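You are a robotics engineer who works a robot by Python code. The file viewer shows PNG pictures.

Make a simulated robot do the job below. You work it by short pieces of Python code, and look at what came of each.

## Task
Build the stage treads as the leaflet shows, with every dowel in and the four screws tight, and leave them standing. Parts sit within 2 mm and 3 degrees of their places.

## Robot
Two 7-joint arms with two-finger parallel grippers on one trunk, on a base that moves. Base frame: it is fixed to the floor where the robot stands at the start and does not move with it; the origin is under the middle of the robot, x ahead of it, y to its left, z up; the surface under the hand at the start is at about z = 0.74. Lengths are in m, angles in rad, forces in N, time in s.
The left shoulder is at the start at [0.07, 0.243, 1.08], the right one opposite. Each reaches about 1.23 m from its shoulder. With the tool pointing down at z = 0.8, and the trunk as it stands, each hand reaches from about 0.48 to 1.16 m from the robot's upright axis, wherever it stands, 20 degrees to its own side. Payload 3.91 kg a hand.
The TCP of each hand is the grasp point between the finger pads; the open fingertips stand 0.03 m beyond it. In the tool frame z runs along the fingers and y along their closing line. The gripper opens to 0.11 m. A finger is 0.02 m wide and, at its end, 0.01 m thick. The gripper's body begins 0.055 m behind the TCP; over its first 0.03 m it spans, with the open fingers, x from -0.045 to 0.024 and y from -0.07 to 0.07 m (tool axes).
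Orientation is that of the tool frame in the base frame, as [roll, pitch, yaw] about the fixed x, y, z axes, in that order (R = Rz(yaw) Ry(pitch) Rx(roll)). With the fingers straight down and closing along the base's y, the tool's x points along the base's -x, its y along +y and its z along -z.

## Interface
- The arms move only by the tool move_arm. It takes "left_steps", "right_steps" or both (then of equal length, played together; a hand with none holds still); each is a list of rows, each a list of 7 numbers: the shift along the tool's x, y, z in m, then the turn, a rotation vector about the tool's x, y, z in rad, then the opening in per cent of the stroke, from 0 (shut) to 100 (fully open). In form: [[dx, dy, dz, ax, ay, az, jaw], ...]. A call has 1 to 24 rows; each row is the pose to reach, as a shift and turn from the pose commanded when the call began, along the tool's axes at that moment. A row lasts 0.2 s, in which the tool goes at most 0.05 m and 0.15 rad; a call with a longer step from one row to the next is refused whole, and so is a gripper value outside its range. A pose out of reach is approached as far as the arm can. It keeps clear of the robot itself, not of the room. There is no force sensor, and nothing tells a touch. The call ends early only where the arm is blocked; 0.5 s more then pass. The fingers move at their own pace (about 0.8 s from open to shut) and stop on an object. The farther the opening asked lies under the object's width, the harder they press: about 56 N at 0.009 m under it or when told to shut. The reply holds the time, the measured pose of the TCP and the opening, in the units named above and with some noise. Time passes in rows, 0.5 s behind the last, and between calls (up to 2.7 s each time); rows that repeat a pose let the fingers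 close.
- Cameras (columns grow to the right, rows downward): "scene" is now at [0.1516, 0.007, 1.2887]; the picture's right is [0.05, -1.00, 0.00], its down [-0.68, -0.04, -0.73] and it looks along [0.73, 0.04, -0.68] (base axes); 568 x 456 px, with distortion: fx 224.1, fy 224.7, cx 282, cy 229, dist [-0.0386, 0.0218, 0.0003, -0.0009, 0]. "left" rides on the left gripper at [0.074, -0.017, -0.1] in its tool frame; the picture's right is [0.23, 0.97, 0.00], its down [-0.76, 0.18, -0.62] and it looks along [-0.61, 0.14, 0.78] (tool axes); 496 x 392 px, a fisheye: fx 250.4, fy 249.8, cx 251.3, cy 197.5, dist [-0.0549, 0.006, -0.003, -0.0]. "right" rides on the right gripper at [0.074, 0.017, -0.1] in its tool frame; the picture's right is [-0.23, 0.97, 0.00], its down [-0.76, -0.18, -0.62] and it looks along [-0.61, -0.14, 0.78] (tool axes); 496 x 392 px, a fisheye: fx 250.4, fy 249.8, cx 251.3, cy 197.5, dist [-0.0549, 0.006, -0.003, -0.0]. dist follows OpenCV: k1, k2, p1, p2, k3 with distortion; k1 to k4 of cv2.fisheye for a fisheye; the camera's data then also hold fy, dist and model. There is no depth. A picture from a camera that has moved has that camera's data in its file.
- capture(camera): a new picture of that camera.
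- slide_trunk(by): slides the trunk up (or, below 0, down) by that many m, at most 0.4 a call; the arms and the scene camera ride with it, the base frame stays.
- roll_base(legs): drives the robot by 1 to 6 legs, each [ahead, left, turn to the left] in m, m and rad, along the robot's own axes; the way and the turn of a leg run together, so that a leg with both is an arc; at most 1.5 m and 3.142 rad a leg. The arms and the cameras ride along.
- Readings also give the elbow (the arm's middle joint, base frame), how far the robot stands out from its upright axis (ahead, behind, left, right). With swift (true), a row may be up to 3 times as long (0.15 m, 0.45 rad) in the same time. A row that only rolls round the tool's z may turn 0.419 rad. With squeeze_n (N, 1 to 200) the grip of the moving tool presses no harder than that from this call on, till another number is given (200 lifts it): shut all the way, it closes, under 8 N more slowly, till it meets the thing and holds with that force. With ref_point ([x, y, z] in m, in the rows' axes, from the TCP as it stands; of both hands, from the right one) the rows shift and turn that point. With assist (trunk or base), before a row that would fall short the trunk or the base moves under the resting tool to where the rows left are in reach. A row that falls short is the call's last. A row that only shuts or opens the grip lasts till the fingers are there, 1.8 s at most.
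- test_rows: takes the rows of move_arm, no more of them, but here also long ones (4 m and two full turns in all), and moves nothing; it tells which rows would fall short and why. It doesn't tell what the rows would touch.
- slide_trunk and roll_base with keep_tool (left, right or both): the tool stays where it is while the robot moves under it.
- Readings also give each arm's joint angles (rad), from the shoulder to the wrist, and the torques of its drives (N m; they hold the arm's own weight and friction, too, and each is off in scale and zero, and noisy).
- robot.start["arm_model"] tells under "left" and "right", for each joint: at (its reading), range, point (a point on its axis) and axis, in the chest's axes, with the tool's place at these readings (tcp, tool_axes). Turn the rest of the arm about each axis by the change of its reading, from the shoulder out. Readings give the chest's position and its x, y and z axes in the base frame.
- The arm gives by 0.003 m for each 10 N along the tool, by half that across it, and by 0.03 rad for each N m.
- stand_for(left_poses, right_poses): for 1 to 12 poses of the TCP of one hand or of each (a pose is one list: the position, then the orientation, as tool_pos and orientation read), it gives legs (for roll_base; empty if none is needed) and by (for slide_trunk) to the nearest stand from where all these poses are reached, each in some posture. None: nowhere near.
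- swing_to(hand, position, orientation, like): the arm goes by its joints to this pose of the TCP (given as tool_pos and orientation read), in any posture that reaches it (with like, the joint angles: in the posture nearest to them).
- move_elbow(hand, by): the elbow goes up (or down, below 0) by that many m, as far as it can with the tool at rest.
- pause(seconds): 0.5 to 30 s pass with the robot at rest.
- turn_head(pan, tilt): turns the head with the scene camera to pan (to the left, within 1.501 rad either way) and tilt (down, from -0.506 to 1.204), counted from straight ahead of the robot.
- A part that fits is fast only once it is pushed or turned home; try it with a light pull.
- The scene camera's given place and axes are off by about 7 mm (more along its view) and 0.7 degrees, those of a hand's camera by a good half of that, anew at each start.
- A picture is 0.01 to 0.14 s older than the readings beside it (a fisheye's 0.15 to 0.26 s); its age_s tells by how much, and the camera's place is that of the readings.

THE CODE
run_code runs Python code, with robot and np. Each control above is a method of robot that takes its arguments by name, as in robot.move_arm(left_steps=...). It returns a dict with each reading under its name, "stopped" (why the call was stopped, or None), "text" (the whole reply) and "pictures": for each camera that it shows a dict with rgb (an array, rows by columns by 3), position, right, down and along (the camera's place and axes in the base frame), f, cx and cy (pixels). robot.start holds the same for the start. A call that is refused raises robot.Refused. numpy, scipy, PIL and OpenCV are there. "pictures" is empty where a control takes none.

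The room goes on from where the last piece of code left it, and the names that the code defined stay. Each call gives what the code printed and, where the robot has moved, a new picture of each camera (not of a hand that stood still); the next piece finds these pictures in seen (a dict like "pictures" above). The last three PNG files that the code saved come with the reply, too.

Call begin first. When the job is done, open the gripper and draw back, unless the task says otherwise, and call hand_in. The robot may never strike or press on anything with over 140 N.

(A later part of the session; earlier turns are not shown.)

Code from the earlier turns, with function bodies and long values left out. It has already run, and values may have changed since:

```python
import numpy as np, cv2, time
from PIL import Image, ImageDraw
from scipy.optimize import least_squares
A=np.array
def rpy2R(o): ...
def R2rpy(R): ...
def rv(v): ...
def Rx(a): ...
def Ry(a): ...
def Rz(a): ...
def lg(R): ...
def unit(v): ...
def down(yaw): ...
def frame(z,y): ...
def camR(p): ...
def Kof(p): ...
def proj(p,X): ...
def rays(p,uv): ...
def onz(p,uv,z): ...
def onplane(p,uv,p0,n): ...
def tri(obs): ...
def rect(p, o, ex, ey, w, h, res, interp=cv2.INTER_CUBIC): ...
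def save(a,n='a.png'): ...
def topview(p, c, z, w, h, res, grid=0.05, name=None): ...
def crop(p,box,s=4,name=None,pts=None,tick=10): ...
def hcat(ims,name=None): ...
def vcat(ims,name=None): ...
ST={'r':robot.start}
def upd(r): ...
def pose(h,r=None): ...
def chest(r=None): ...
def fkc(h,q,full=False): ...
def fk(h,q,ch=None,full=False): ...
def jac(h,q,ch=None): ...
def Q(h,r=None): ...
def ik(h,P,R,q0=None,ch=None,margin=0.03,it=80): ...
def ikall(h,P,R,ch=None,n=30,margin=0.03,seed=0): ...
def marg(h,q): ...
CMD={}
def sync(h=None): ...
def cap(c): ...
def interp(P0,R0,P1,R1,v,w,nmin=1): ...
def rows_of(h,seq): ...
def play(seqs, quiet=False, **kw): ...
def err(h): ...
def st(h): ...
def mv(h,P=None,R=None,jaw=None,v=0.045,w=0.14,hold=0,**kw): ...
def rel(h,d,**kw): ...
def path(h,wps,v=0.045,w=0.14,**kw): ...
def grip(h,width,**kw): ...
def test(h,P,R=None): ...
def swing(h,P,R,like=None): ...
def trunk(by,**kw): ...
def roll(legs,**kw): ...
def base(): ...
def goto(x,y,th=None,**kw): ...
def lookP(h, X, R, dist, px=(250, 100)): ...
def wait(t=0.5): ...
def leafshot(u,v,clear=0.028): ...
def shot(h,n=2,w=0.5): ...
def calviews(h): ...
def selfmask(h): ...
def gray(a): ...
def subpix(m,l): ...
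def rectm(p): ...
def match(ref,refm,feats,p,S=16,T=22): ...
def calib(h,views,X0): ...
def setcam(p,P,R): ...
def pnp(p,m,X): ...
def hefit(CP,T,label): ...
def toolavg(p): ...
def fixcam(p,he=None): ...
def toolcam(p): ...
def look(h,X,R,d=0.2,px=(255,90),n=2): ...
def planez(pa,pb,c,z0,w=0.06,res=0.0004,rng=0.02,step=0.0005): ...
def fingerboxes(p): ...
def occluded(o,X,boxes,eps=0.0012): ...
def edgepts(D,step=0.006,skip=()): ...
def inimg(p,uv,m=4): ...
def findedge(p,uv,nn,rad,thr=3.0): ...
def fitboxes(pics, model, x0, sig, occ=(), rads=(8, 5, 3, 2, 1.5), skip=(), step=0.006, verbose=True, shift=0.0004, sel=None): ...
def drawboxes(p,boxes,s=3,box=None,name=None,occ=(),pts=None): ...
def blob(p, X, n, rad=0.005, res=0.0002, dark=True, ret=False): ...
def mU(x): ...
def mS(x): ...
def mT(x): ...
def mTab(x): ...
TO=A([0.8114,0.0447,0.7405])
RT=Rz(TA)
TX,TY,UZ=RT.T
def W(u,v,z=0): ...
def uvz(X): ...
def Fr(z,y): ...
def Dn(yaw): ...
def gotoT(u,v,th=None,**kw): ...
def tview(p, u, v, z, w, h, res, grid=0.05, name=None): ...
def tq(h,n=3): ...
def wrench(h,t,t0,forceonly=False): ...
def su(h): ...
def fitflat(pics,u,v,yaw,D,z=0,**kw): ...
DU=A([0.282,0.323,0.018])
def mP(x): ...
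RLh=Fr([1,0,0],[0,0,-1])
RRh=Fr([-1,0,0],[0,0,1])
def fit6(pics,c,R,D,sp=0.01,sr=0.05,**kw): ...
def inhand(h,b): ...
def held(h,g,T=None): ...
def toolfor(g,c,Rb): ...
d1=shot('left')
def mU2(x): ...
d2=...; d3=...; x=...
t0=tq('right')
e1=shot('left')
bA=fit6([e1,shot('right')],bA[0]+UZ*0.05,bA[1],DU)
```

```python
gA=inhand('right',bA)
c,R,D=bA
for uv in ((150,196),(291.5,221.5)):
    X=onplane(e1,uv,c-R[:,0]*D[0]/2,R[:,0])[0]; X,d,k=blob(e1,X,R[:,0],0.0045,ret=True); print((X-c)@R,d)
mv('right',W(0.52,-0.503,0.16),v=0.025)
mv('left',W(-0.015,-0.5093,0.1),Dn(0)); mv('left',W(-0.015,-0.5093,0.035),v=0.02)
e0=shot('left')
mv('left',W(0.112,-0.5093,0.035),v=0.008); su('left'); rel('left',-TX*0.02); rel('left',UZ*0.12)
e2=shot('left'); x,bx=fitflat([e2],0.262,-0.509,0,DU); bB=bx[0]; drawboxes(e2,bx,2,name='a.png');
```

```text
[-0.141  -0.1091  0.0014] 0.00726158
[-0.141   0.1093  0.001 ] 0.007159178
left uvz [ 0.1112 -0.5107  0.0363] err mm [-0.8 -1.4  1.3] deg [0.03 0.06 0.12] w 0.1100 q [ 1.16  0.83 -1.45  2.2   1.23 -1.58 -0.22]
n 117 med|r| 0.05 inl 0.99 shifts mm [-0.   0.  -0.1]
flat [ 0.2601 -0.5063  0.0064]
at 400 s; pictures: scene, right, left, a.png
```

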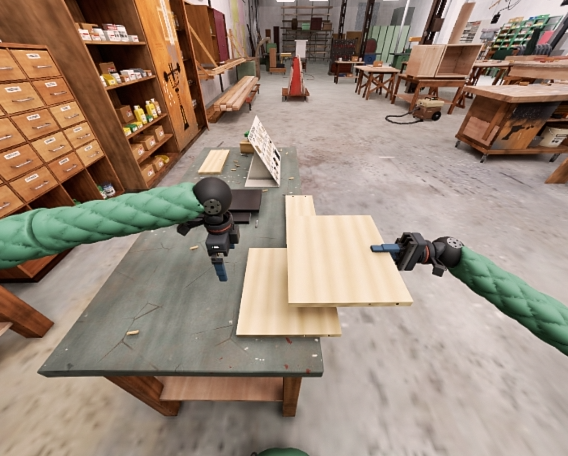

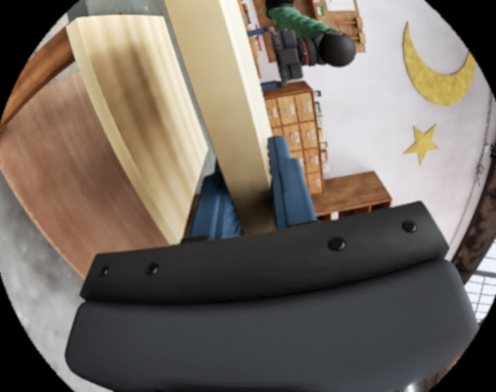

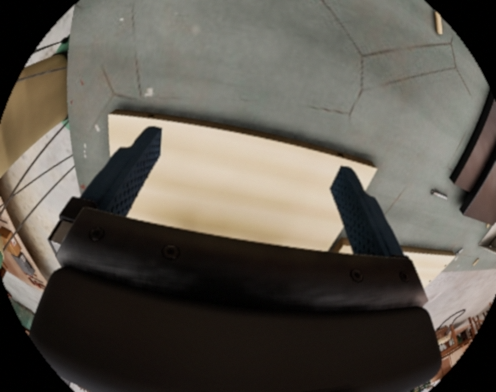

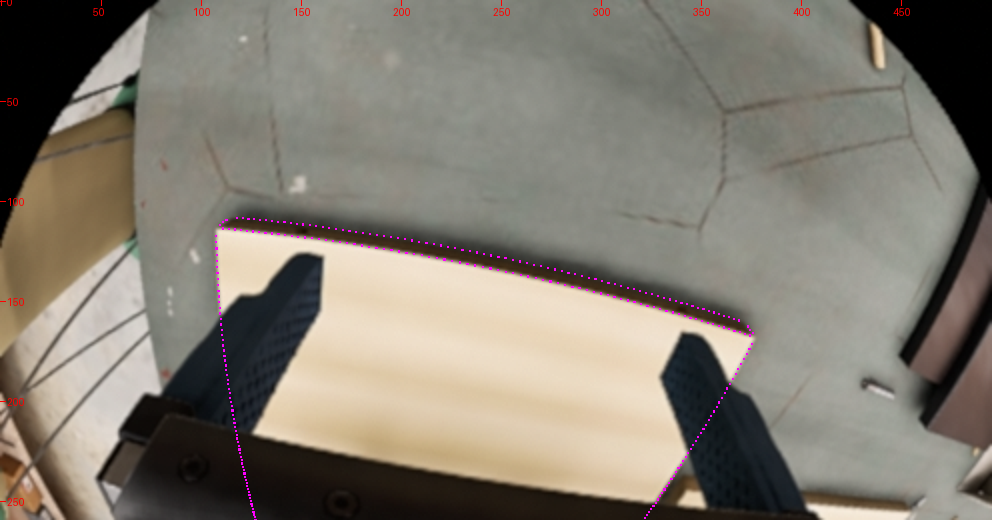

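```python
mv('left',W(-0.05,-0.5,0.2),Dn(np.pi/2))
trunk(0.14); gotoT(-0.1,-1.2,np.pi/2)
P,R=toolfor(gA,W(-0.02,-0.54,0.33),RT); 
mv('left',W(-0.3,-0.54,0.33),RLh,jaw=55); mv('right',P,R,v=0.025); mv('left',W(-0.24,-0.54,0.33)); su('left'); su('right')
f1=shot('left'); f2=shot('right')
bA=fit6([f1,f2],*held('right',gA),sr=0.02); drawboxes(f1,[bA],2,name='a.png');
```

```text
base [ 0.7717 -1.1537  1.621 ]
left uvz [-0.2397 -0.5407  0.3297] err mm [ 0.3 -0.7 -0.3] deg [-0.    0.3   0.19] w 0.0606 q [ 0.59  0.95 -0.74  2.02  2.48 -0.78  0.24]
right uvz [ 0.1027 -0.5407  0.3312] err mm [-0.1 -0.8 -0.1] deg [0.09 0.2  0.21] w 0.0178 q [ 0.44  0.94 -0.52  2.    2.44 -0.91  0.29]
n 204 med|r| 0.20 inl 0.94 shifts mm [-0.   0.  -0.3  0.   0.   0.3]
fit6 uvz [-0.0148 -0.5354  0.3312] d mm [5.2 4.6 1.2] deg [-0.45 -0.36  0.5 ]
at 415 s; pictures: scene, right, left, a.png
```

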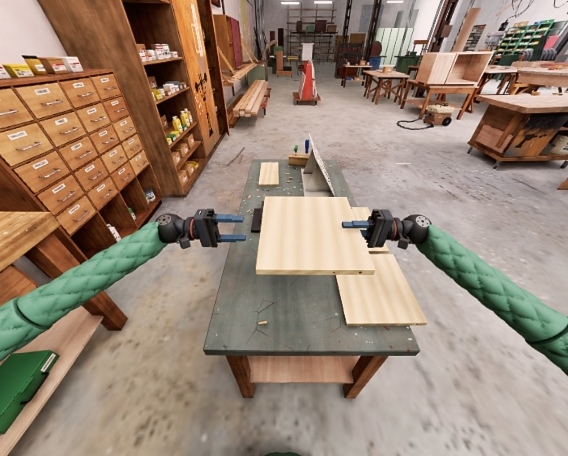

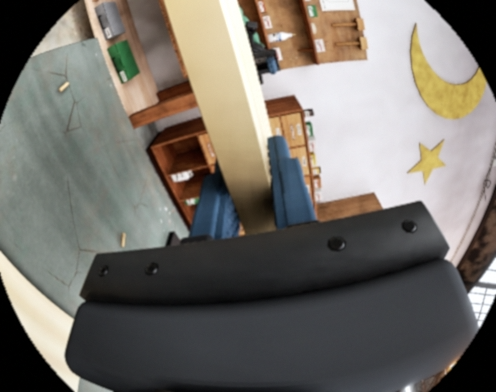

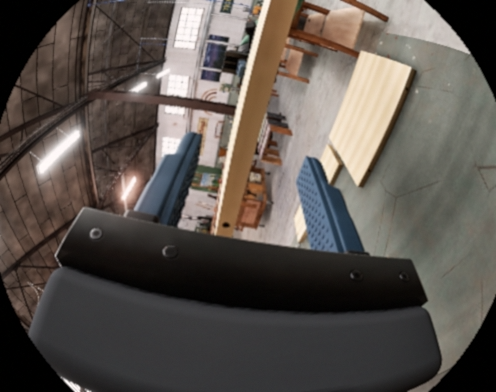

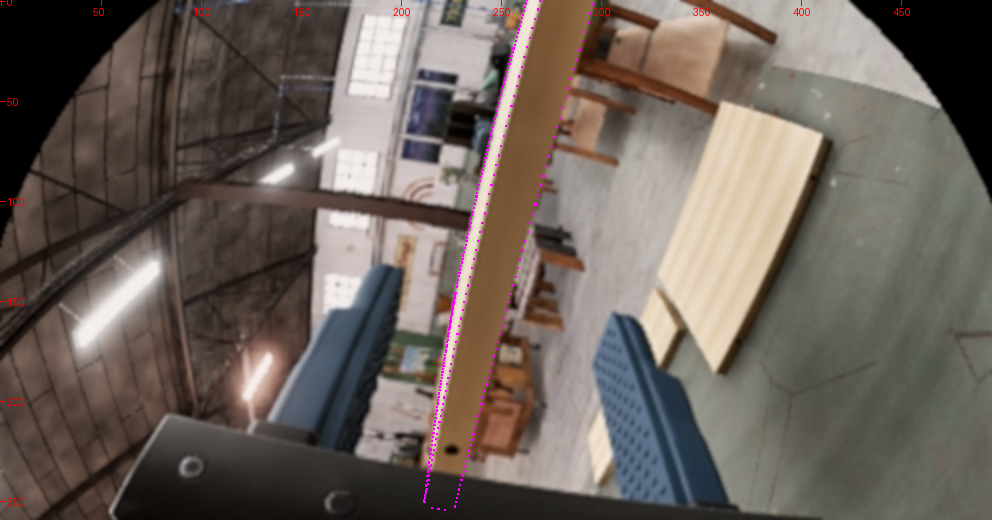

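```python
bA=held('right',gA)
mv('left',W(-0.136,-0.54,0.331),v=0.02); grip('left',0); su('left'); su('right')
assert 0.016<ST['r']['left_gripper_width']<0.02
gA=inhand('left',bA); grip('right',0.06); rel('right',TX*0.15); su('left')
mv('left',W(-0.145,-0.54,0.33),Dn(np.pi/2),w=0.08); mv('left',W(-0.145,-0.542,0.30),Dn(0),w=0.08); su('left')
Rv=Fr([-0.6,0.6,-0.5],[0.7,0.7,0])
Rv=Rv if Rv[2,0]>0 else Rv@Rz(np.pi)
P=lookP('right',W(-0.145,-0.542,0.17),Rv,0.42,(250,110)); print(uvz(P),test('right',P,Rv))
```

```text
left uvz [-0.1358 -0.5399  0.3296] err mm [ 0.2  0.1 -1.4] deg [-0.29 -0.28  0.19] w 0.0181 q [ 0.69  0.81 -0.88  2.04  2.33 -0.64  0.36]
right uvz [ 0.1033 -0.5411  0.3312] err mm [ 0.4 -1.2 -0.1] deg [ 0.09 -0.08  0.09] w 0.0178 q [ 0.44  0.94 -0.52  2.    2.44 -0.91  0.29]
left uvz [-0.1363 -0.5419  0.3273] err mm [-0.3 -1.9 -3.7] deg [-0.06  1.9   0.25] w 0.0181 q [ 0.72  0.83 -0.91  2.04  2.3  -0.64  0.4 ]
left uvz [-0.1462 -0.5422  0.2969] err mm [-1.2 -0.2 -3.1] deg [ 0.44 -0.29  0.24] w 0.0181 q [ 1.54  0.65 -1.61  2.05  1.51 -1.52 -0.16]
[ 0.028  -0.6924  0.3692] right hand would fall short: row 1 (row 1: joint 4, 5 at its end (1 is at the shoulder); short by 0.081 m and 0.576 rad; the last pose is in reach with the trunk moved by 0.2 m; with assist the robot looks for a place from which the rows are in reach)
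at 430 s; pictures: scene, right, left
```

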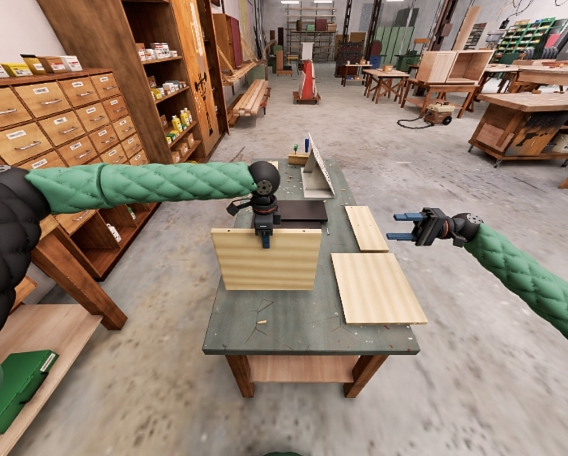

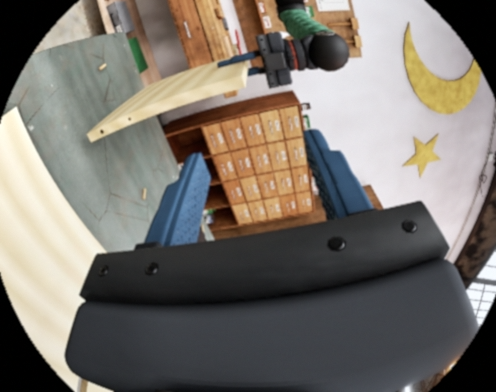

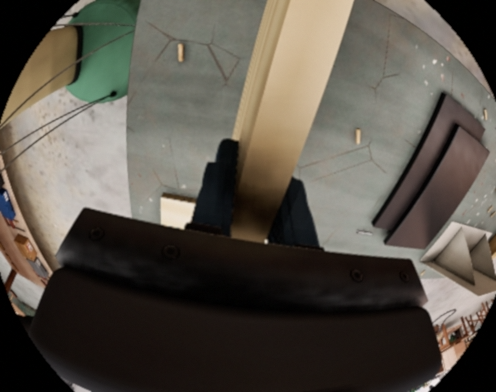

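```python
mv('right',W(0.12,-0.72,0.17),RRh,jaw=100)
g1=shot('right'); g2=shot('left')
bA=fit6([g1,g2],*held('left',gA),sr=0.03); gA=inhand('left',bA); print(RT.T@bA[1]); drawboxes(g1,[bA],2,name='a.png');
```

```text
n 151 med|r| 0.08 inl 0.99 shifts mm [ 0.  -0.1 -0.2 -0.   0.1  0.1]
fit6 uvz [-0.1441 -0.5428  0.18  ] d mm [ 0.9 -1.8 -4. ] deg [-0.05  0.32  0.37]
[[-0.0057  1.      0.0064]
 [-0.0009  0.0064 -1.    ]
 [-1.     -0.0057  0.0008]]
at 433 s; pictures: scene, right, a.png
```

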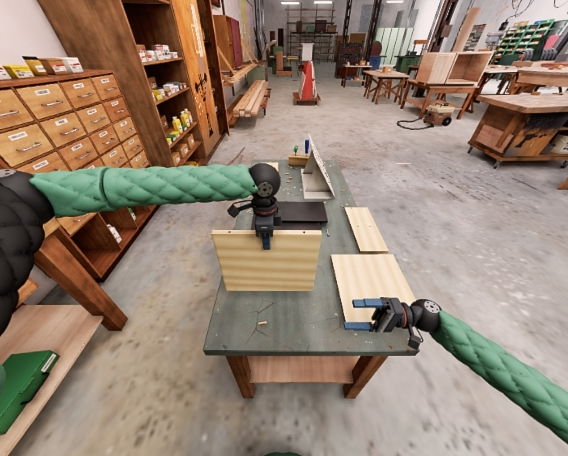

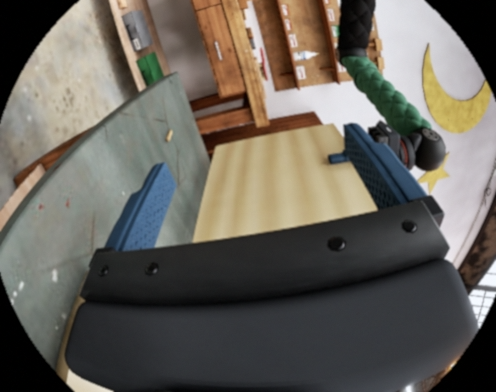

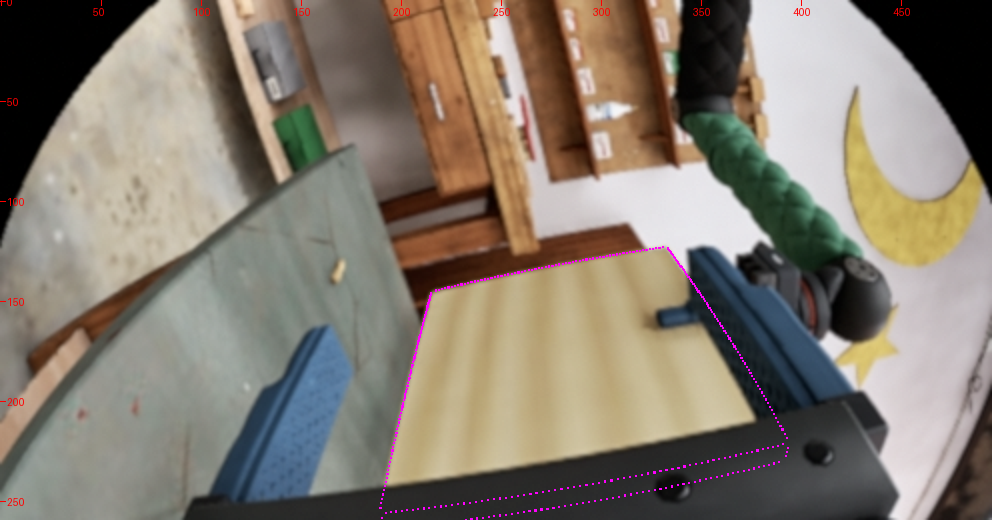

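```python
RUP=RT@A([[0,1,0],[0,0,-1],[-1,0,0.]])
P,R=toolfor(gA,W(-0.1455,-0.542,0.141),RUP)
mv('left',P+UZ*0.008,R,v=0.01); t0=tq('left')
for dz in (0.003,0,-0.002,-0.004):
    mv('left',P+UZ*dz,R,v=0.003); su('left'); print(wrench('left',tq('left',2),t0))
```

```text
left uvz [-0.1472 -0.5414  0.2603] err mm [-0.1 -0.1 -3.7] deg [-0.14  0.21  0.14] w 0.0181 q [ 1.49  0.65 -1.63  2.04  1.46 -1.5  -0.18]
[ 0.0718  1.2362  0.0334 -0.205   0.0759 -0.0096]
left uvz [-0.1486 -0.5414  0.2575] err mm [-1.5 -0.1 -3.5] deg [-0.08 -0.08  0.03] w 0.0181 q [ 1.49  0.65 -1.63  2.04  1.46 -1.49 -0.18]
[ 0.5264  2.5199  0.6036 -0.7075  0.0261 -0.1796]
left uvz [-0.1483 -0.5415  0.2572] err mm [-1.2 -0.2 -1.8] deg [-0.09 -0.19  0.03] w 0.0181 q [ 1.48  0.65 -1.63  2.03  1.46 -1.49 -0.19]
[ 1.8594  1.9648  6.1798 -0.7896  1.0653 -0.078 ]
left uvz [-0.1474 -0.5419  0.2579] err mm [-0.3 -0.6  0.9] deg [-0.09 -0.19  0.08] w 0.0181 q [ 1.48  0.65 -1.63  2.03  1.46 -1.49 -0.18]
[-2.3878 -0.1485  9.3074 -0.3139 -0.7988 -0.1936]
at 443 s; pictures: scene, left
```

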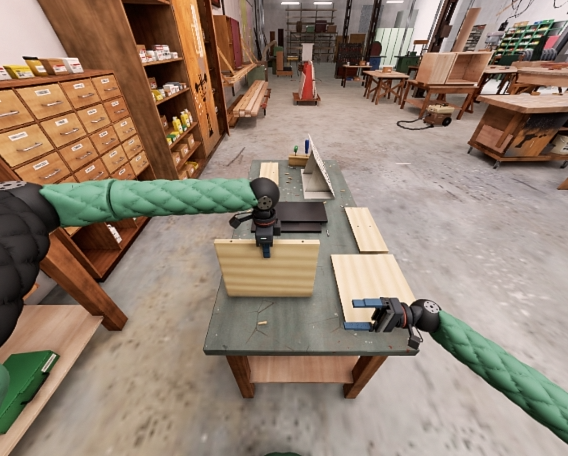

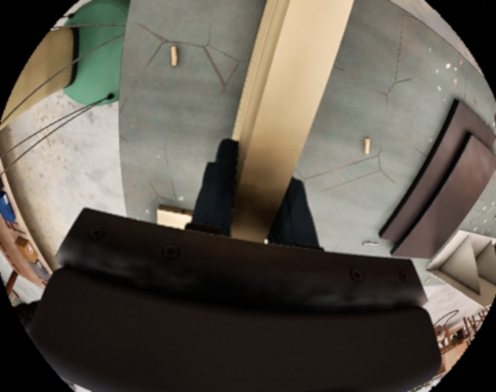

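```python
grip('left',0.024); grip('left',0.06); rel('left',UZ*0.1,v=0.02)
mv('left',W(-0.45,-0.6,0.36)); 
mv('right',W(0.15,-0.7,0.2),Dn(np.pi),jaw=40)
h1=look('right',W(-0.17,-0.67,0.004),Dn(np.pi),0.19,(235,95)); su('right')
h2=shot('left')
def fitstand(pics,u,v,yaw,D,R0,hgt,**kw):
    m=lambda x:[(W(x[0],x[1],hgt/2),Rz(x[2])@R0,A(D))]
    x=fitboxes(pics,m,[u,v,yaw],[.01,.01,.05],**kw); print('stand',x); return m(x)[0]
bA=fitstand([h1,h2],-0.1455,-0.542,0,DU,RUP,0.282)
hcat([tview(h1,-0.17,-0.67,0.004,0.08,0.08,0.0002,0.01),drawboxes(h2,[bA],2)],'a.png');
```

```text
right uvz [-0.1996 -0.6765  0.0836] err mm [-0.6  0.  -3.5] deg [-0.03 -0.    0.09] w 0.0437 q [ 0.85  0.34 -1.37  2.02  0.92 -1.79 -0.03]
n 146 med|r| 0.11 inl 1.00 shifts mm [-0.   0.2  0.1  0.  -0.2 -0. ]
stand [-0.1468 -0.5409  0.0013]
at 456 s; pictures: scene, right, left, a.png
```

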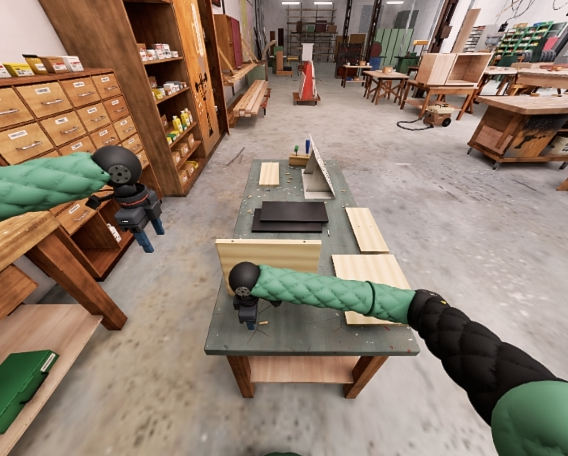

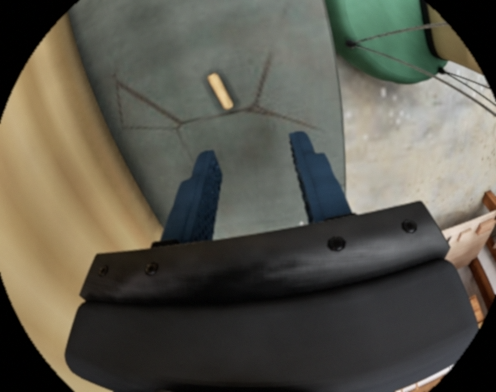

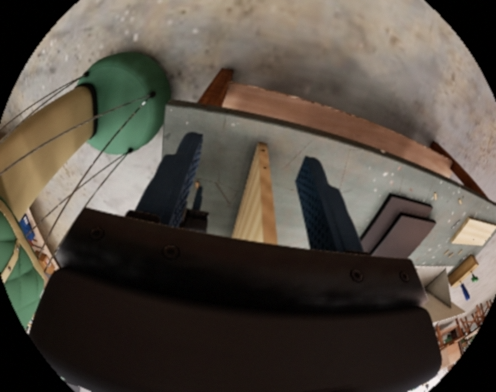

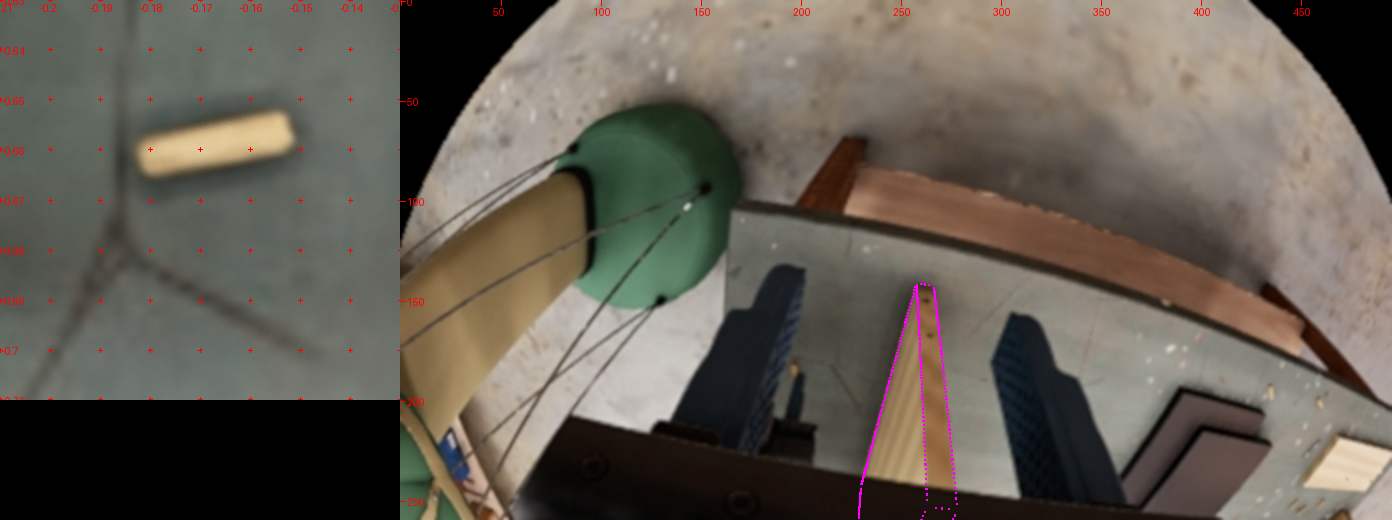

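```python
lib5 = r'''
def meas(h):
    p=shot(h,1,0); return p['T']
def settle(h,P=None,R=None,tol=0.0007,**kw):
    # in free air: reach the pose, then take out what the readings show as offset
    P=CMD[h][0] if P is None else A(P,float); R=CMD[h][1] if R is None else R
    mv(h,P,R,**kw)
    for i in range(2):
        wait(); T=meas(h)
        if np.linalg.norm(T[0]-P)<tol and np.linalg.norm(lg(T[1]@R.T))<0.005: break
        CMD[h]=T; mv(h,P,R)
def finddowel(p,X,rad=0.03,z=0.004,res=0.0002):
    X=W(*uvz(X)[:2],z); im=rect(p,X,TX,TY,2*rad+0.03,2*rad+0.03,res).astype(np.float32); N=im.shape[0]
    s=im[...,0]-im[...,2]; s-=np.median(s); hi=np.percentile(s[s>20],80) if (s>20).sum()>500 else 1e9
    m=((s>hi*0.45)&(im[...,1]>im[...,2])).astype(np.uint8); n,lab,stt,cen=cv2.connectedComponentsWithStats(m); best=None
    for i in range(1,n):
        a=stt[i,4]*res**2*1e6; d=np.linalg.norm(cen[i]-N/2)*res
        if 150<a<380 and d<rad and (best is None or d<best[0]): best=(d,i)
    if best is None: return None
    yy,xx=np.nonzero(lab==best[1]); q=(np.c_[xx,yy]-N/2)*res; c=q.mean(0); w,V=np.linalg.eigh(np.cov(q.T)); a=V[:,1]
    return X+TX*c[0]+TY*c[1],TX*a[0]+TY*a[1],np.sqrt(12*w[::-1])
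def cylpts(o,tip,a,L,r,ch=0.0007):
    # silhouette points of a rod whose free end is tip and which runs back along -a; returns points, outward normals
    d=unit(tip-o); n=unit(np.cross(a,d)); m=np.cross(n,a); m*=np.sign(m@d)*np.sign(a@d); X=[];N=[]
    for t in np.arange(0.002,L,0.001):
        for s in (-1,1): X.append(tip-a*t+s*r*n); N.append(s*n)
    for th in np.linspace(-0.75,0.75,9):
        e=m*np.cos(th)+n*np.sin(th); out=unit(np.cross(np.cross(a,e),d)); out*=np.sign(out@a)
        c1=tip+(r-ch)*e; c2=tip-a*ch+r*e; X.append(c1 if c1@out>c2@out else c2); N.append(out)
    return A(X),A(N)
def fitrod(pics,tip0,a0,Ls,r=0.004,sp=(0.003,0.003,0.003),sa=0.03,Rp=None,rads=(5,3,2,1.5),ch=0.0007,shift=0.0003,occ=(),verbose=True):
    Rp=np.eye(3) if Rp is None else Rp; e1=unit(np.cross(a0,[0.31,0.52,0.8])); e2=np.cross(a0,e1)
    def m(x): return tip0+Rp@x[:3],unit(a0+e1*x[3]+e2*x[4])
    z=np.zeros(6+3*len(pics)); sig=np.r_[sp,sa,sa,0.0003,[shift]*(3*len(pics))]
    def pts(z,i):
        t,a=m(z); return cylpts(pics[i]['position'],t+z[6+3*i:9+3*i],a,Ls,r+z[5],ch)
    for rad in rads:
        obs=[]
        for i,p in enumerate(pics):
            X,N=pts(z,i); uv=proj(p,X); nn=proj(p,X+N*0.0005)-uv; nn/=np.linalg.norm(nn,axis=1)[:,None]
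            off,ok,g=findedge(p,uv,nn,rad); ok&=inimg(p,uv)&~occluded(p['position'],X,list(occ)+p.get('occ',[]))
            obs.append((ok,uv+off[:,None]*nn,nn,np.clip(g/15,0.3,1)))
        def f(z): return np.concatenate([(w*((proj(pics[i],pts(z,i)[0])-q)*nn).sum(1))[ok] for i,(ok,q,nn,w) in enumerate(obs)])
        fs=max(0.3,rad/5)
        def ff(z):
            r_=f(z); return np.r_[np.sign(r_)*fs*np.sqrt(np.log1p((r_/fs)**2))/0.5,z/sig]
        z=least_squares(ff,z,x_scale=0.001,max_nfev=20).x
    r_=f(z)
    if verbose: print('rod n',[int(o[0].sum()) for o in obs],'med %.2f'%np.median(np.abs(r_)),'d mm',(z[:3]*1000).round(2),'dr %.2f'%(z[5]*1000),'shift',(z[6:]*1000).round(1))
    return m(z)
def showrod(p,tip,a,Ls,r=0.004,half=30,s=7,extra=None):
    X,N=cylpts(p['position'],tip,a,Ls,r); c=proj(p,tip-a*Ls/3)[0]; box=np.round([c[0]-half,c[1]-half,c[0]+half,c[1]+half])
    im=crop(p,box,s,pts=None if extra is None else proj(p,extra)); d=ImageDraw.Draw(im)
    for q in proj(p,X):
        u=(q[0]-box[0]+.5)*s; w=(q[1]-box[1]+.5)*s; d.rectangle([u-.6,w-.6,u+.6,w+.6],fill=(255,0,255))
    return im
'''
open('lib5.py','w').write(lib5); exec(lib5)
c,a,d=finddowel(h1,W(-0.167,-0.659)); print(uvz(c),a@RT,d)
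def pickrod(h,c,a,off,xdir,jaw=28,zt=0.0312):
    # tool x along a (signed like xdir); the TCP goes off along tool x from c
    a=a*np.sign(a@xdir); R=np.c_[a,np.cross(-UZ,a),-UZ]; P=c+a*off; P[2]=TO[2]+zt
    mv(h,P+UZ*0.05,R,jaw=jaw); settle(h,P+UZ*0.012,R); mv(h,P,R,v=0.005); su(h)
    grip(h,0); su(h); g=(R.T@(c-meas(h)[0])); rel(h,UZ*0.02,v=0.01); rel(h,UZ*0.05); su(h); return g
gD=pickrod('right',c,a,0.012,TX); print(gD)
h3=shot('right'); crop(h3,(190,90,310,230),5,'a.png');
```

```text
[-0.1669 -0.6587  0.004 ] [-0.9825 -0.1861  0.    ] [0.0303 0.0086]
right uvz [-0.1545 -0.6546  0.0321] err mm [0.6 1.9 0.9] deg [-0.08  0.22 -0.1 ] w 0.0309 q [ 0.85  0.43 -1.41  1.99  0.9  -1.66 -0.29]
right uvz [-0.1551 -0.6541  0.0335] err mm [0.  2.3 2.3] deg [-0.05  0.11 -0.1 ] w 0.0061 q [ 0.85  0.43 -1.41  1.99  0.9  -1.66 -0.29]
right uvz [-0.1542 -0.6556  0.1   ] err mm [ 0.9  0.9 -1.2] deg [-0.05  0.11 -0.1 ] w 0.0061 q [ 0.91  0.43 -1.37  2.06  0.99 -1.75 -0.24]
[-0.0123  0.0014  0.0285]
at 465 s; pictures: scene, right, a.png
```

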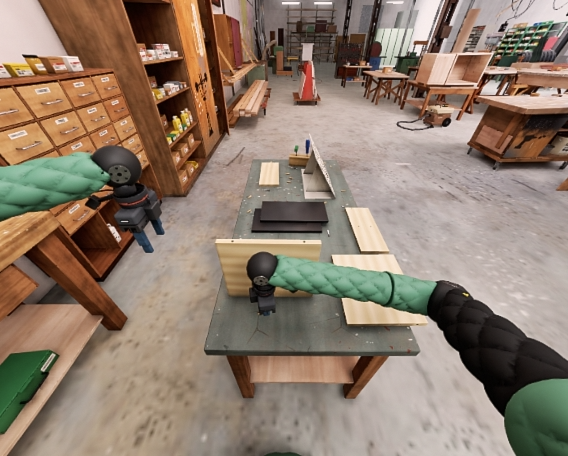

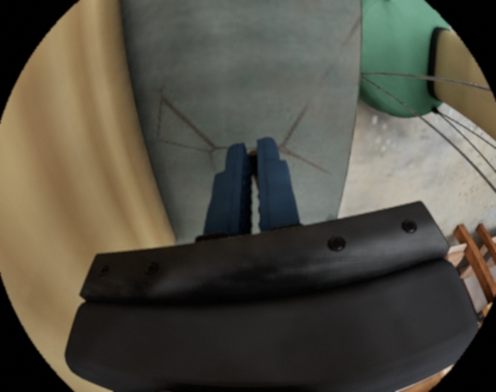

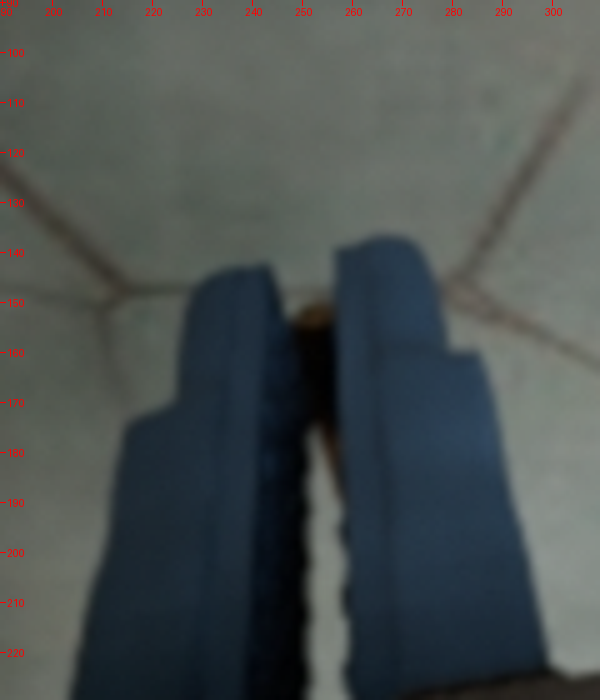

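```python
RLu=Fr([1,0,0],[0,-1,0]); RRu=Fr([-1,0,0],[0,1,0]); print(RT.T@RLu,RT.T@RRu)
mv('right',W(-0.21,-0.68,0.14),Dn(np.pi))
path('left',[(W(-0.48,-0.65,0.25),Dn(np.pi/2)),(W(-0.45,-0.68,0.15),RLh),(W(-0.36,-0.68,0.112),RLu)]); 
settle('left',W(-0.31,-0.68,0.112),jaw=40); su('left'); su('right')
i1=shot('left'); i2=shot('right')
P,R=i2['T']; tip=P+R@A([-0.0273,0,0.0275]); print(uvz(tip))
crop(i1,(170,50,330,200),5,'a.png',pts=proj(i1,[tip,tip+R[:,0]*0.018]));
```

```text
[[ 0. -0.  1.]
 [ 0. -1.  0.]
 [ 1.  0.  0.]] [[ 0.  0. -1.]
 [ 0.  1. -0.]
 [ 1.  0.  0.]]
left uvz [-0.3095 -0.6803  0.1127] err mm [ 0.5 -0.3  0.7] deg [-0.08  0.06  0.34] w 0.0439 q [ 0.    0.97 -0.52  2.    2.48 -0.92  1.4 ]
right uvz [-0.2088 -0.6765  0.1389] err mm [ 1.2  3.5 -1.1] deg [ 0.09 -0.06 -0.14] w 0.0061 q [ 1.01  0.33 -1.44  2.06  1.07 -1.75  0.08]
[-0.2364 -0.6781  0.1113]
at 479 s; pictures: scene, right, left, a.png
```

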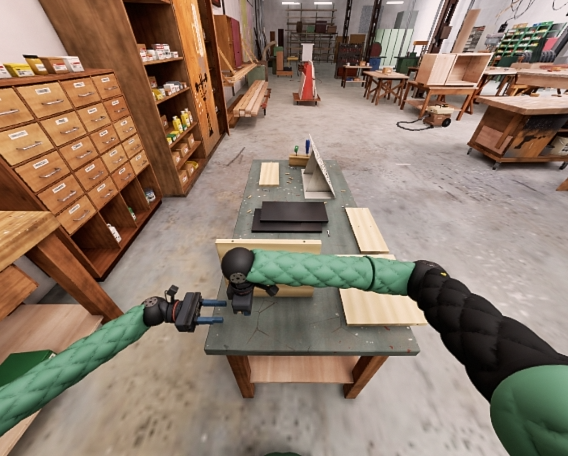

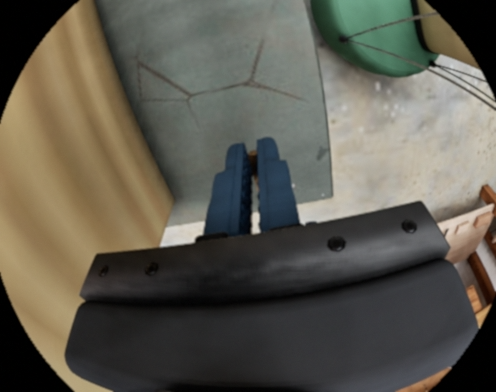

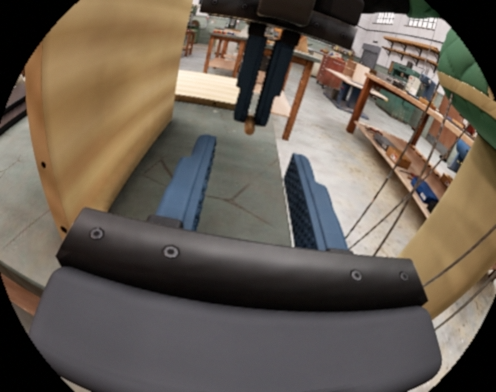

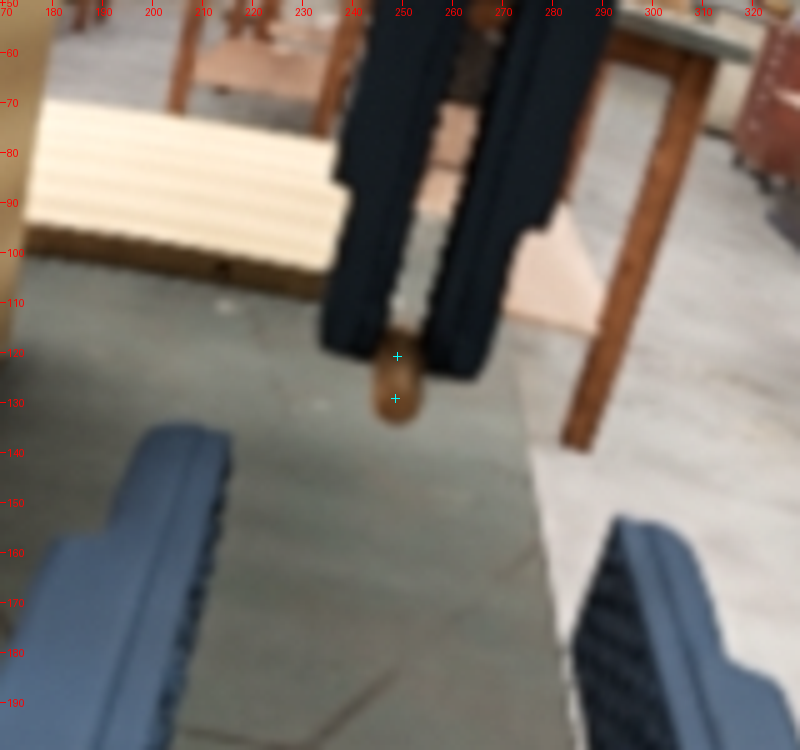

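```python
a=R[:,0]; Pl=tip+a*(0.012-0.03)
settle('left',Pl-a*0.02); mv('left',Pl,jaw=30,v=0.005); su('left')
grip('left',0); su('left'); su('right')
grip('right',0.04); su('left'); rel('right',TX*0.02+UZ*0.03,v=0.01)
mv('right',W(-0.14,-0.68,0.2),jaw=100)
i3=shot('left'); i4=shot('right')
P,R=i3['T']; t0_=P+R@A([0,0,0.048])
hcat([showrod(i3,t0_,R[:,2],0.016),showrod(i4,t0_,R[:,2],0.016)],'a.png');
```

```text
left uvz [-0.2527 -0.6749  0.112 ] err mm [1.7 3.1 0.7] deg [-0.23 -0.15 -0.18] w 0.0327 q [ 0.08  0.9  -0.6   2.02  2.4  -0.86  1.47]
left uvz [-0.2543 -0.6772  0.1134] err mm [0.1 0.9 2.1] deg [-0.27  0.28 -0.18] w 0.0058 q [ 0.08  0.91 -0.61  2.02  2.39 -0.86  1.47]
right uvz [-0.2101 -0.6761  0.1373] err mm [-0.1  3.9 -2.7] deg [ 0.21 -0.06 -0.26] w 0.0061 q [ 1.02  0.33 -1.44  2.06  1.07 -1.75  0.08]
left uvz [-0.2538 -0.6766  0.1134] err mm [0.5 1.5 2.1] deg [-0.26  0.29 -0.18] w 0.0058 q [ 0.08  0.91 -0.61  2.02  2.39 -0.85  1.48]
at 488 s; pictures: scene, right, left, a.png
```

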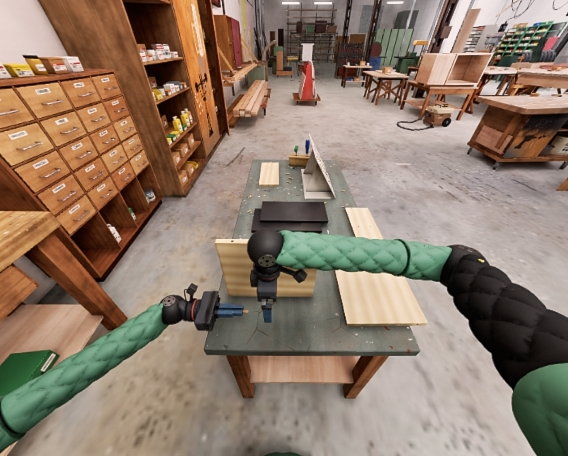

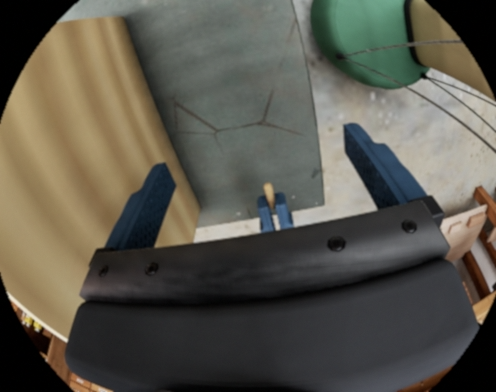

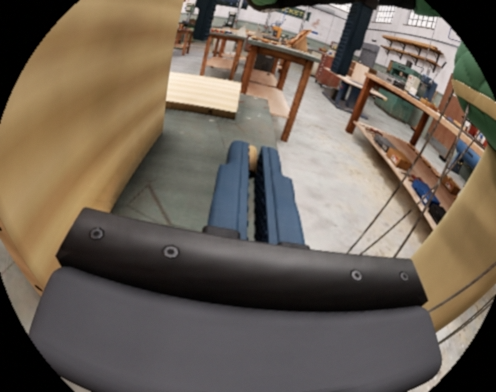

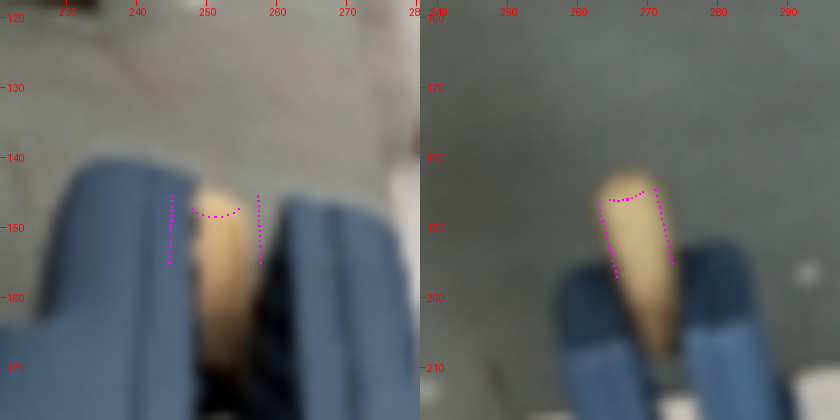

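```python
lib5=lib5.replace("m*=np.sign(m@d)*np.sign(a@d)","m*=-np.sign(m@d)*np.sign(a@d)"); open('lib5.py','w').write(lib5); exec(lib5)
Rv=RT@Rx(0.35)@down(np.pi/2)
Pv=lookP('right',t0_,Rv,0.19,(290,185)); print(uvz(Pv),test('right',Pv,Rv))
mv('left',W(-0.2545,-0.70,0.112)); wait(); i3=shot('left'); i4=shot('right'); P,R=i3['T']; t0_=P+R@A([0,0,0.048])
Pv=lookP('right',t0_,Rv,0.19,(290,185))
mv('right',Pv+UZ*0.04,Rv); mv('right',Pv,Rv); i5=shot('right'); su('right')
tip,ax=fitrod([i4,i5],t0_,R[:,2],0.014,Rp=R,sp=(0.003,0.0005,0.003)); print(R.T@(tip-P),R.T@ax)
hcat([showrod(i3,tip,ax,0.014),showrod(i4,tip,ax,0.014),showrod(i5,tip,ax,0.014)],'a.png');
```

```text
[-0.1853 -0.7324  0.1479] every row is in reach
right uvz [-0.1854 -0.7524  0.1479] err mm [ 0.3  1.9 -0.4] deg [-0.06 -0.03 -0.11] w 0.1098 q [ 1.16  0.32 -1.72  2.31  0.77 -1.77  1.96]
rod n [33, 29] med 0.12 d mm [-0.29  0.68 -1.75] dr -0.05 shift [-0.2 -0.2  0.1  0.2 -0.1 -0.1]
[-0.0003  0.0007  0.0462] [0.0102 0.0023 0.9999]
at 494 s; pictures: scene, right, left, a.png
```

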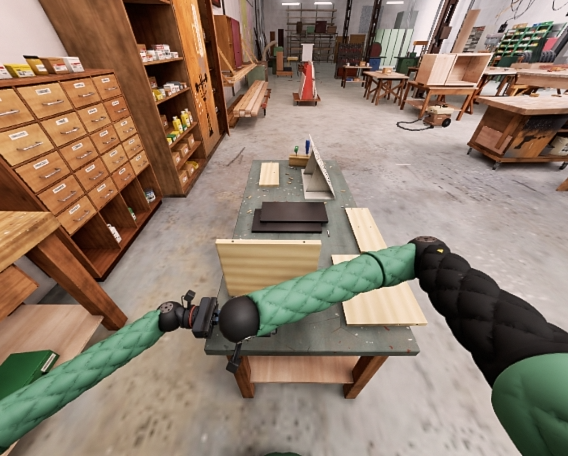

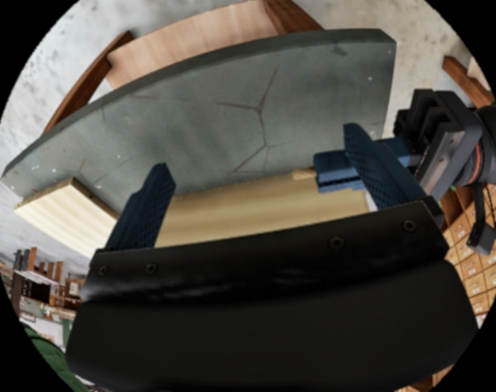

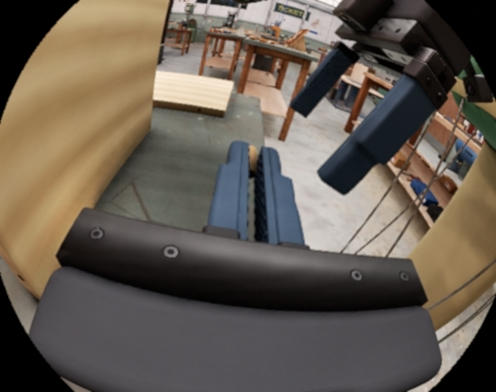

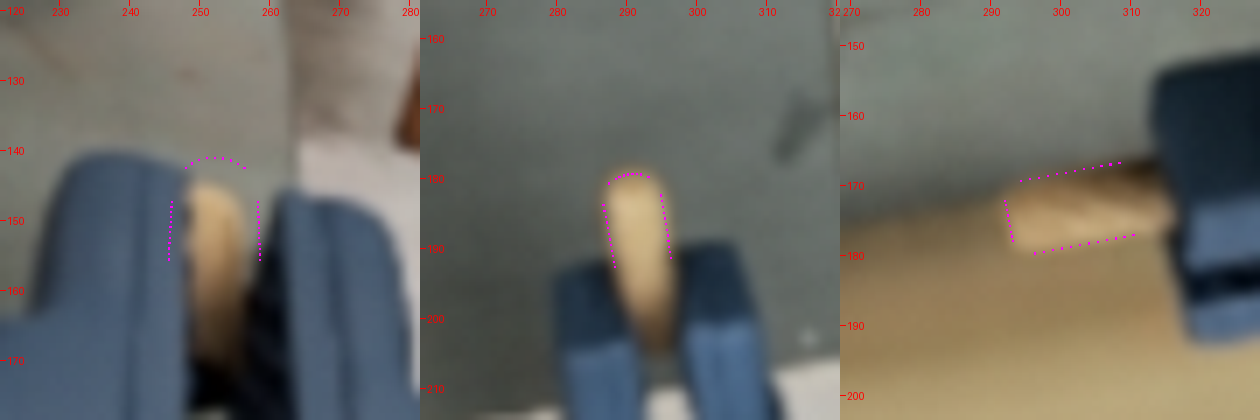

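```python
P,R=i3['T']; print(uvz(P),uvz(i3['tool'][0]),uvz(CMD['left'][0]))
w=0.003
def tips(P,R,w): return A([P+R@[x,s*(w+y),0.03] for s in (-1,1) for x in (-0.01,0.01) for y in (0,0.01)])
i3['occ']=[(P+R@A([0,s*0.0085,0.0]),R,A([0.021,0.011,0.061])) for s in (-1,1)]
t2,a2=fitrod([i3],P+R@A([-0.002,0,0.047]),R[:,2],0.01,Rp=R,sp=(0.003,0.002,0.0001),sa=0.005,shift=1e-5,rads=(2,1.5,1.5)); print(R.T@(t2-P))
hcat([showrod(p,t2,a2,0.014,extra=tips(P,R,w),half=32) for p in (i3,i4,i5)],'a.png');
```

```text
[-0.2535 -0.6989  0.1133] [-0.2539 -0.6986  0.1139] [-0.2545 -0.7     0.112 ]
rod n [8] med 0.16 d mm [ 0.88 -0.63  0.  ] dr -0.00 shift [0. 0. 0.]
[-0.0011 -0.0006  0.047 ]
at 494 s; pictures: a.png
```

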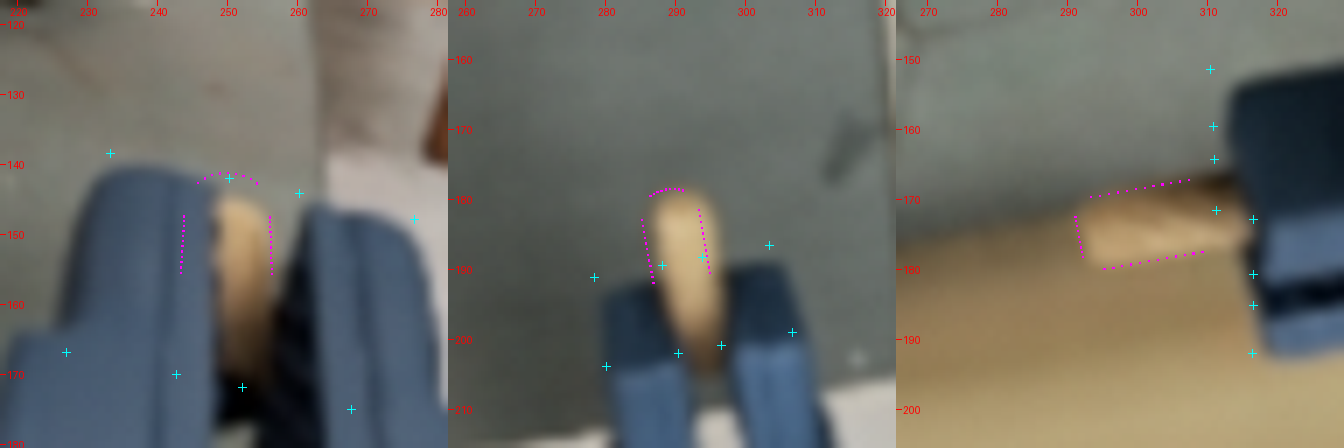

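```python
P0,R0_=CMD['left']; d=unit(i5['position']-t0_); ang=np.arctan2(d@R0_[:,0],d@R0_[:,1]); print(np.degrees(ang))
rel('right',UZ*0.03+TX*0.02)
mv('left',P0,R0_@Rz(-ang)); wait(); i6=shot('left',3); i7=shot('right',3); P,R=i6['T']; print(unit(i7['position']-P)@R)
o=P+R@A([0,0,0.03]); im=Image.fromarray(rect(i7,o,R[:,2],-R[:,0],0.06,0.04,0.0001)); d=ImageDraw.Draw(im); d.line([0,200,600,200],fill=(255,0,0)); d.line([300,0,300,400],fill=(255,0,0))
im2=Image.fromarray(rect(i7,o+R[:,1]*0.012,R[:,2],-R[:,0],0.06,0.04,0.0001)); d=ImageDraw.Draw(im2); d.line([0,200,600,200],fill=(255,0,0)); d.line([300,0,300,400],fill=(255,0,0))
hcat([im,im2,crop(i6,(230,125,275,170),9)],'a.png');
```

```text
35.06304270043643
[0.109  0.9392 0.3257]
at 498 s; pictures: scene, right, left, a.png
```

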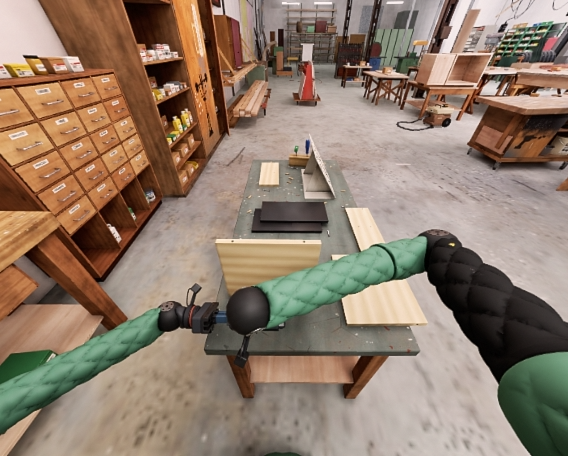

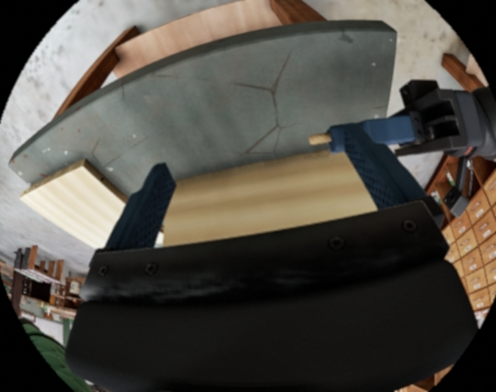

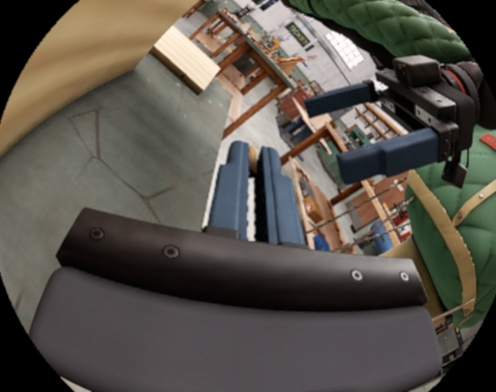

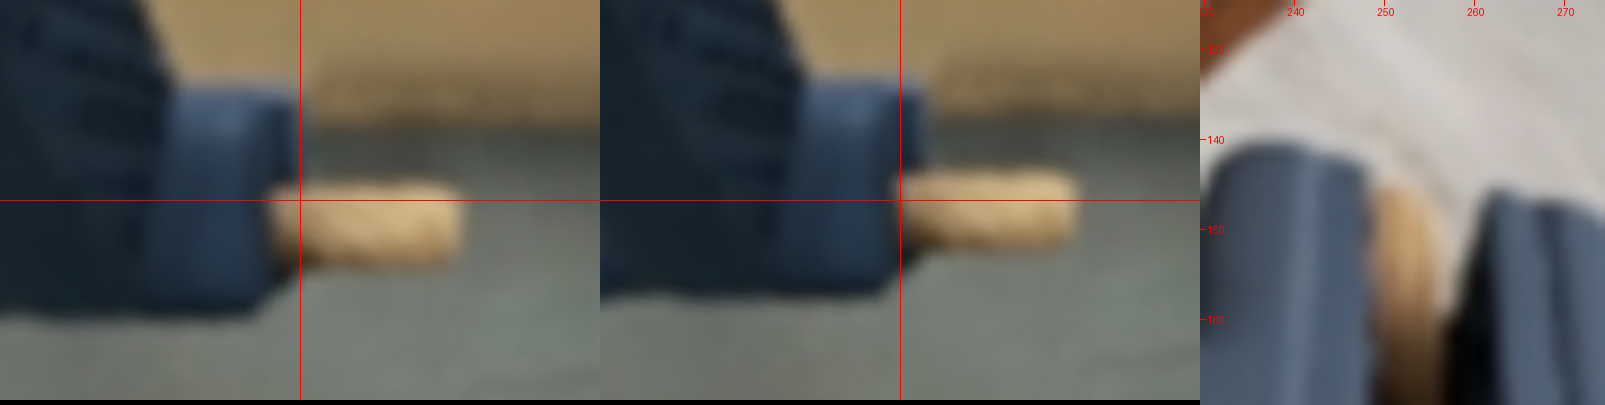

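```python
def owntip(p,z,x0=0,r=0.004,a=A([0,0,1.])):
    P,R=p['T']; p['occ']=[(P+R@A([0,s*0.009,0.0]),R,A([0.02,0.011,0.06])) for s in (-1,1)]
    t,a2=fitrod([p],P+R@A([x0,0,z]),R@a,0.008,r=r,Rp=R,sp=(0.003,0.001,0.0001),sa=0.005,shift=1e-5,rads=(3,2,1.5)); return R.T@(t-P)
print(owntip(i3,0.0462,-0.003),owntip(i6,0.0462,-0.003))
mv('left',W(-0.40,-0.68,0.1),RLu)
RH=RT@Ry(-0.33)@RT.T@RRu; print(RT.T@RH)
mv('right',W(0.12,-0.72,0.2),Dn(np.pi/2),jaw=50)
path('right',[(W(0.2,-0.65,0.2),RRh),(W(0.14,-0.5409,0.16),RH)]); settle('right',W(0.08,-0.5409,0.07)); su('right')
mv('left',W(-0.40,-0.541,0.05)); j1=shot('left'); j2=shot('right')
bA=fitstand([j1,j2],-0.1468,-0.5409,0.0013,DU,RUP,0.282)
hcat([drawboxes(j1,[bA],2),drawboxes(j2,[bA],2)],'a.png');
```

```text
rod n [10] med 0.04 d mm [-0.66  0.3  -0.  ] dr 0.04 shift [-0. -0. -0.]
rod n [11] med 0.07 d mm [-0.96 -0.47 -0.  ] dr 0.00 shift [-0.  0. -0.]
[-0.0037  0.0003  0.0462] [-0.004  -0.0005  0.0462]
[[-0.324  0.    -0.946]
 [ 0.     1.    -0.   ]
 [ 0.946 -0.    -0.324]]
right uvz [ 0.0808 -0.5397  0.0699] err mm [ 0.8  1.2 -0.1] deg [ 0.03  0.07 -0.02] w 0.0555 q [ 0.6   0.96 -1.07  1.78  2.31 -0.79  1.59]
n 226 med|r| 0.22 inl 0.95 shifts mm [-0.  -0.3 -0.   0.1  0.3 -0. ]
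stand [-0.1405 -0.5417  0.0007]
at 515 s; pictures: scene, right, left, a.png
```

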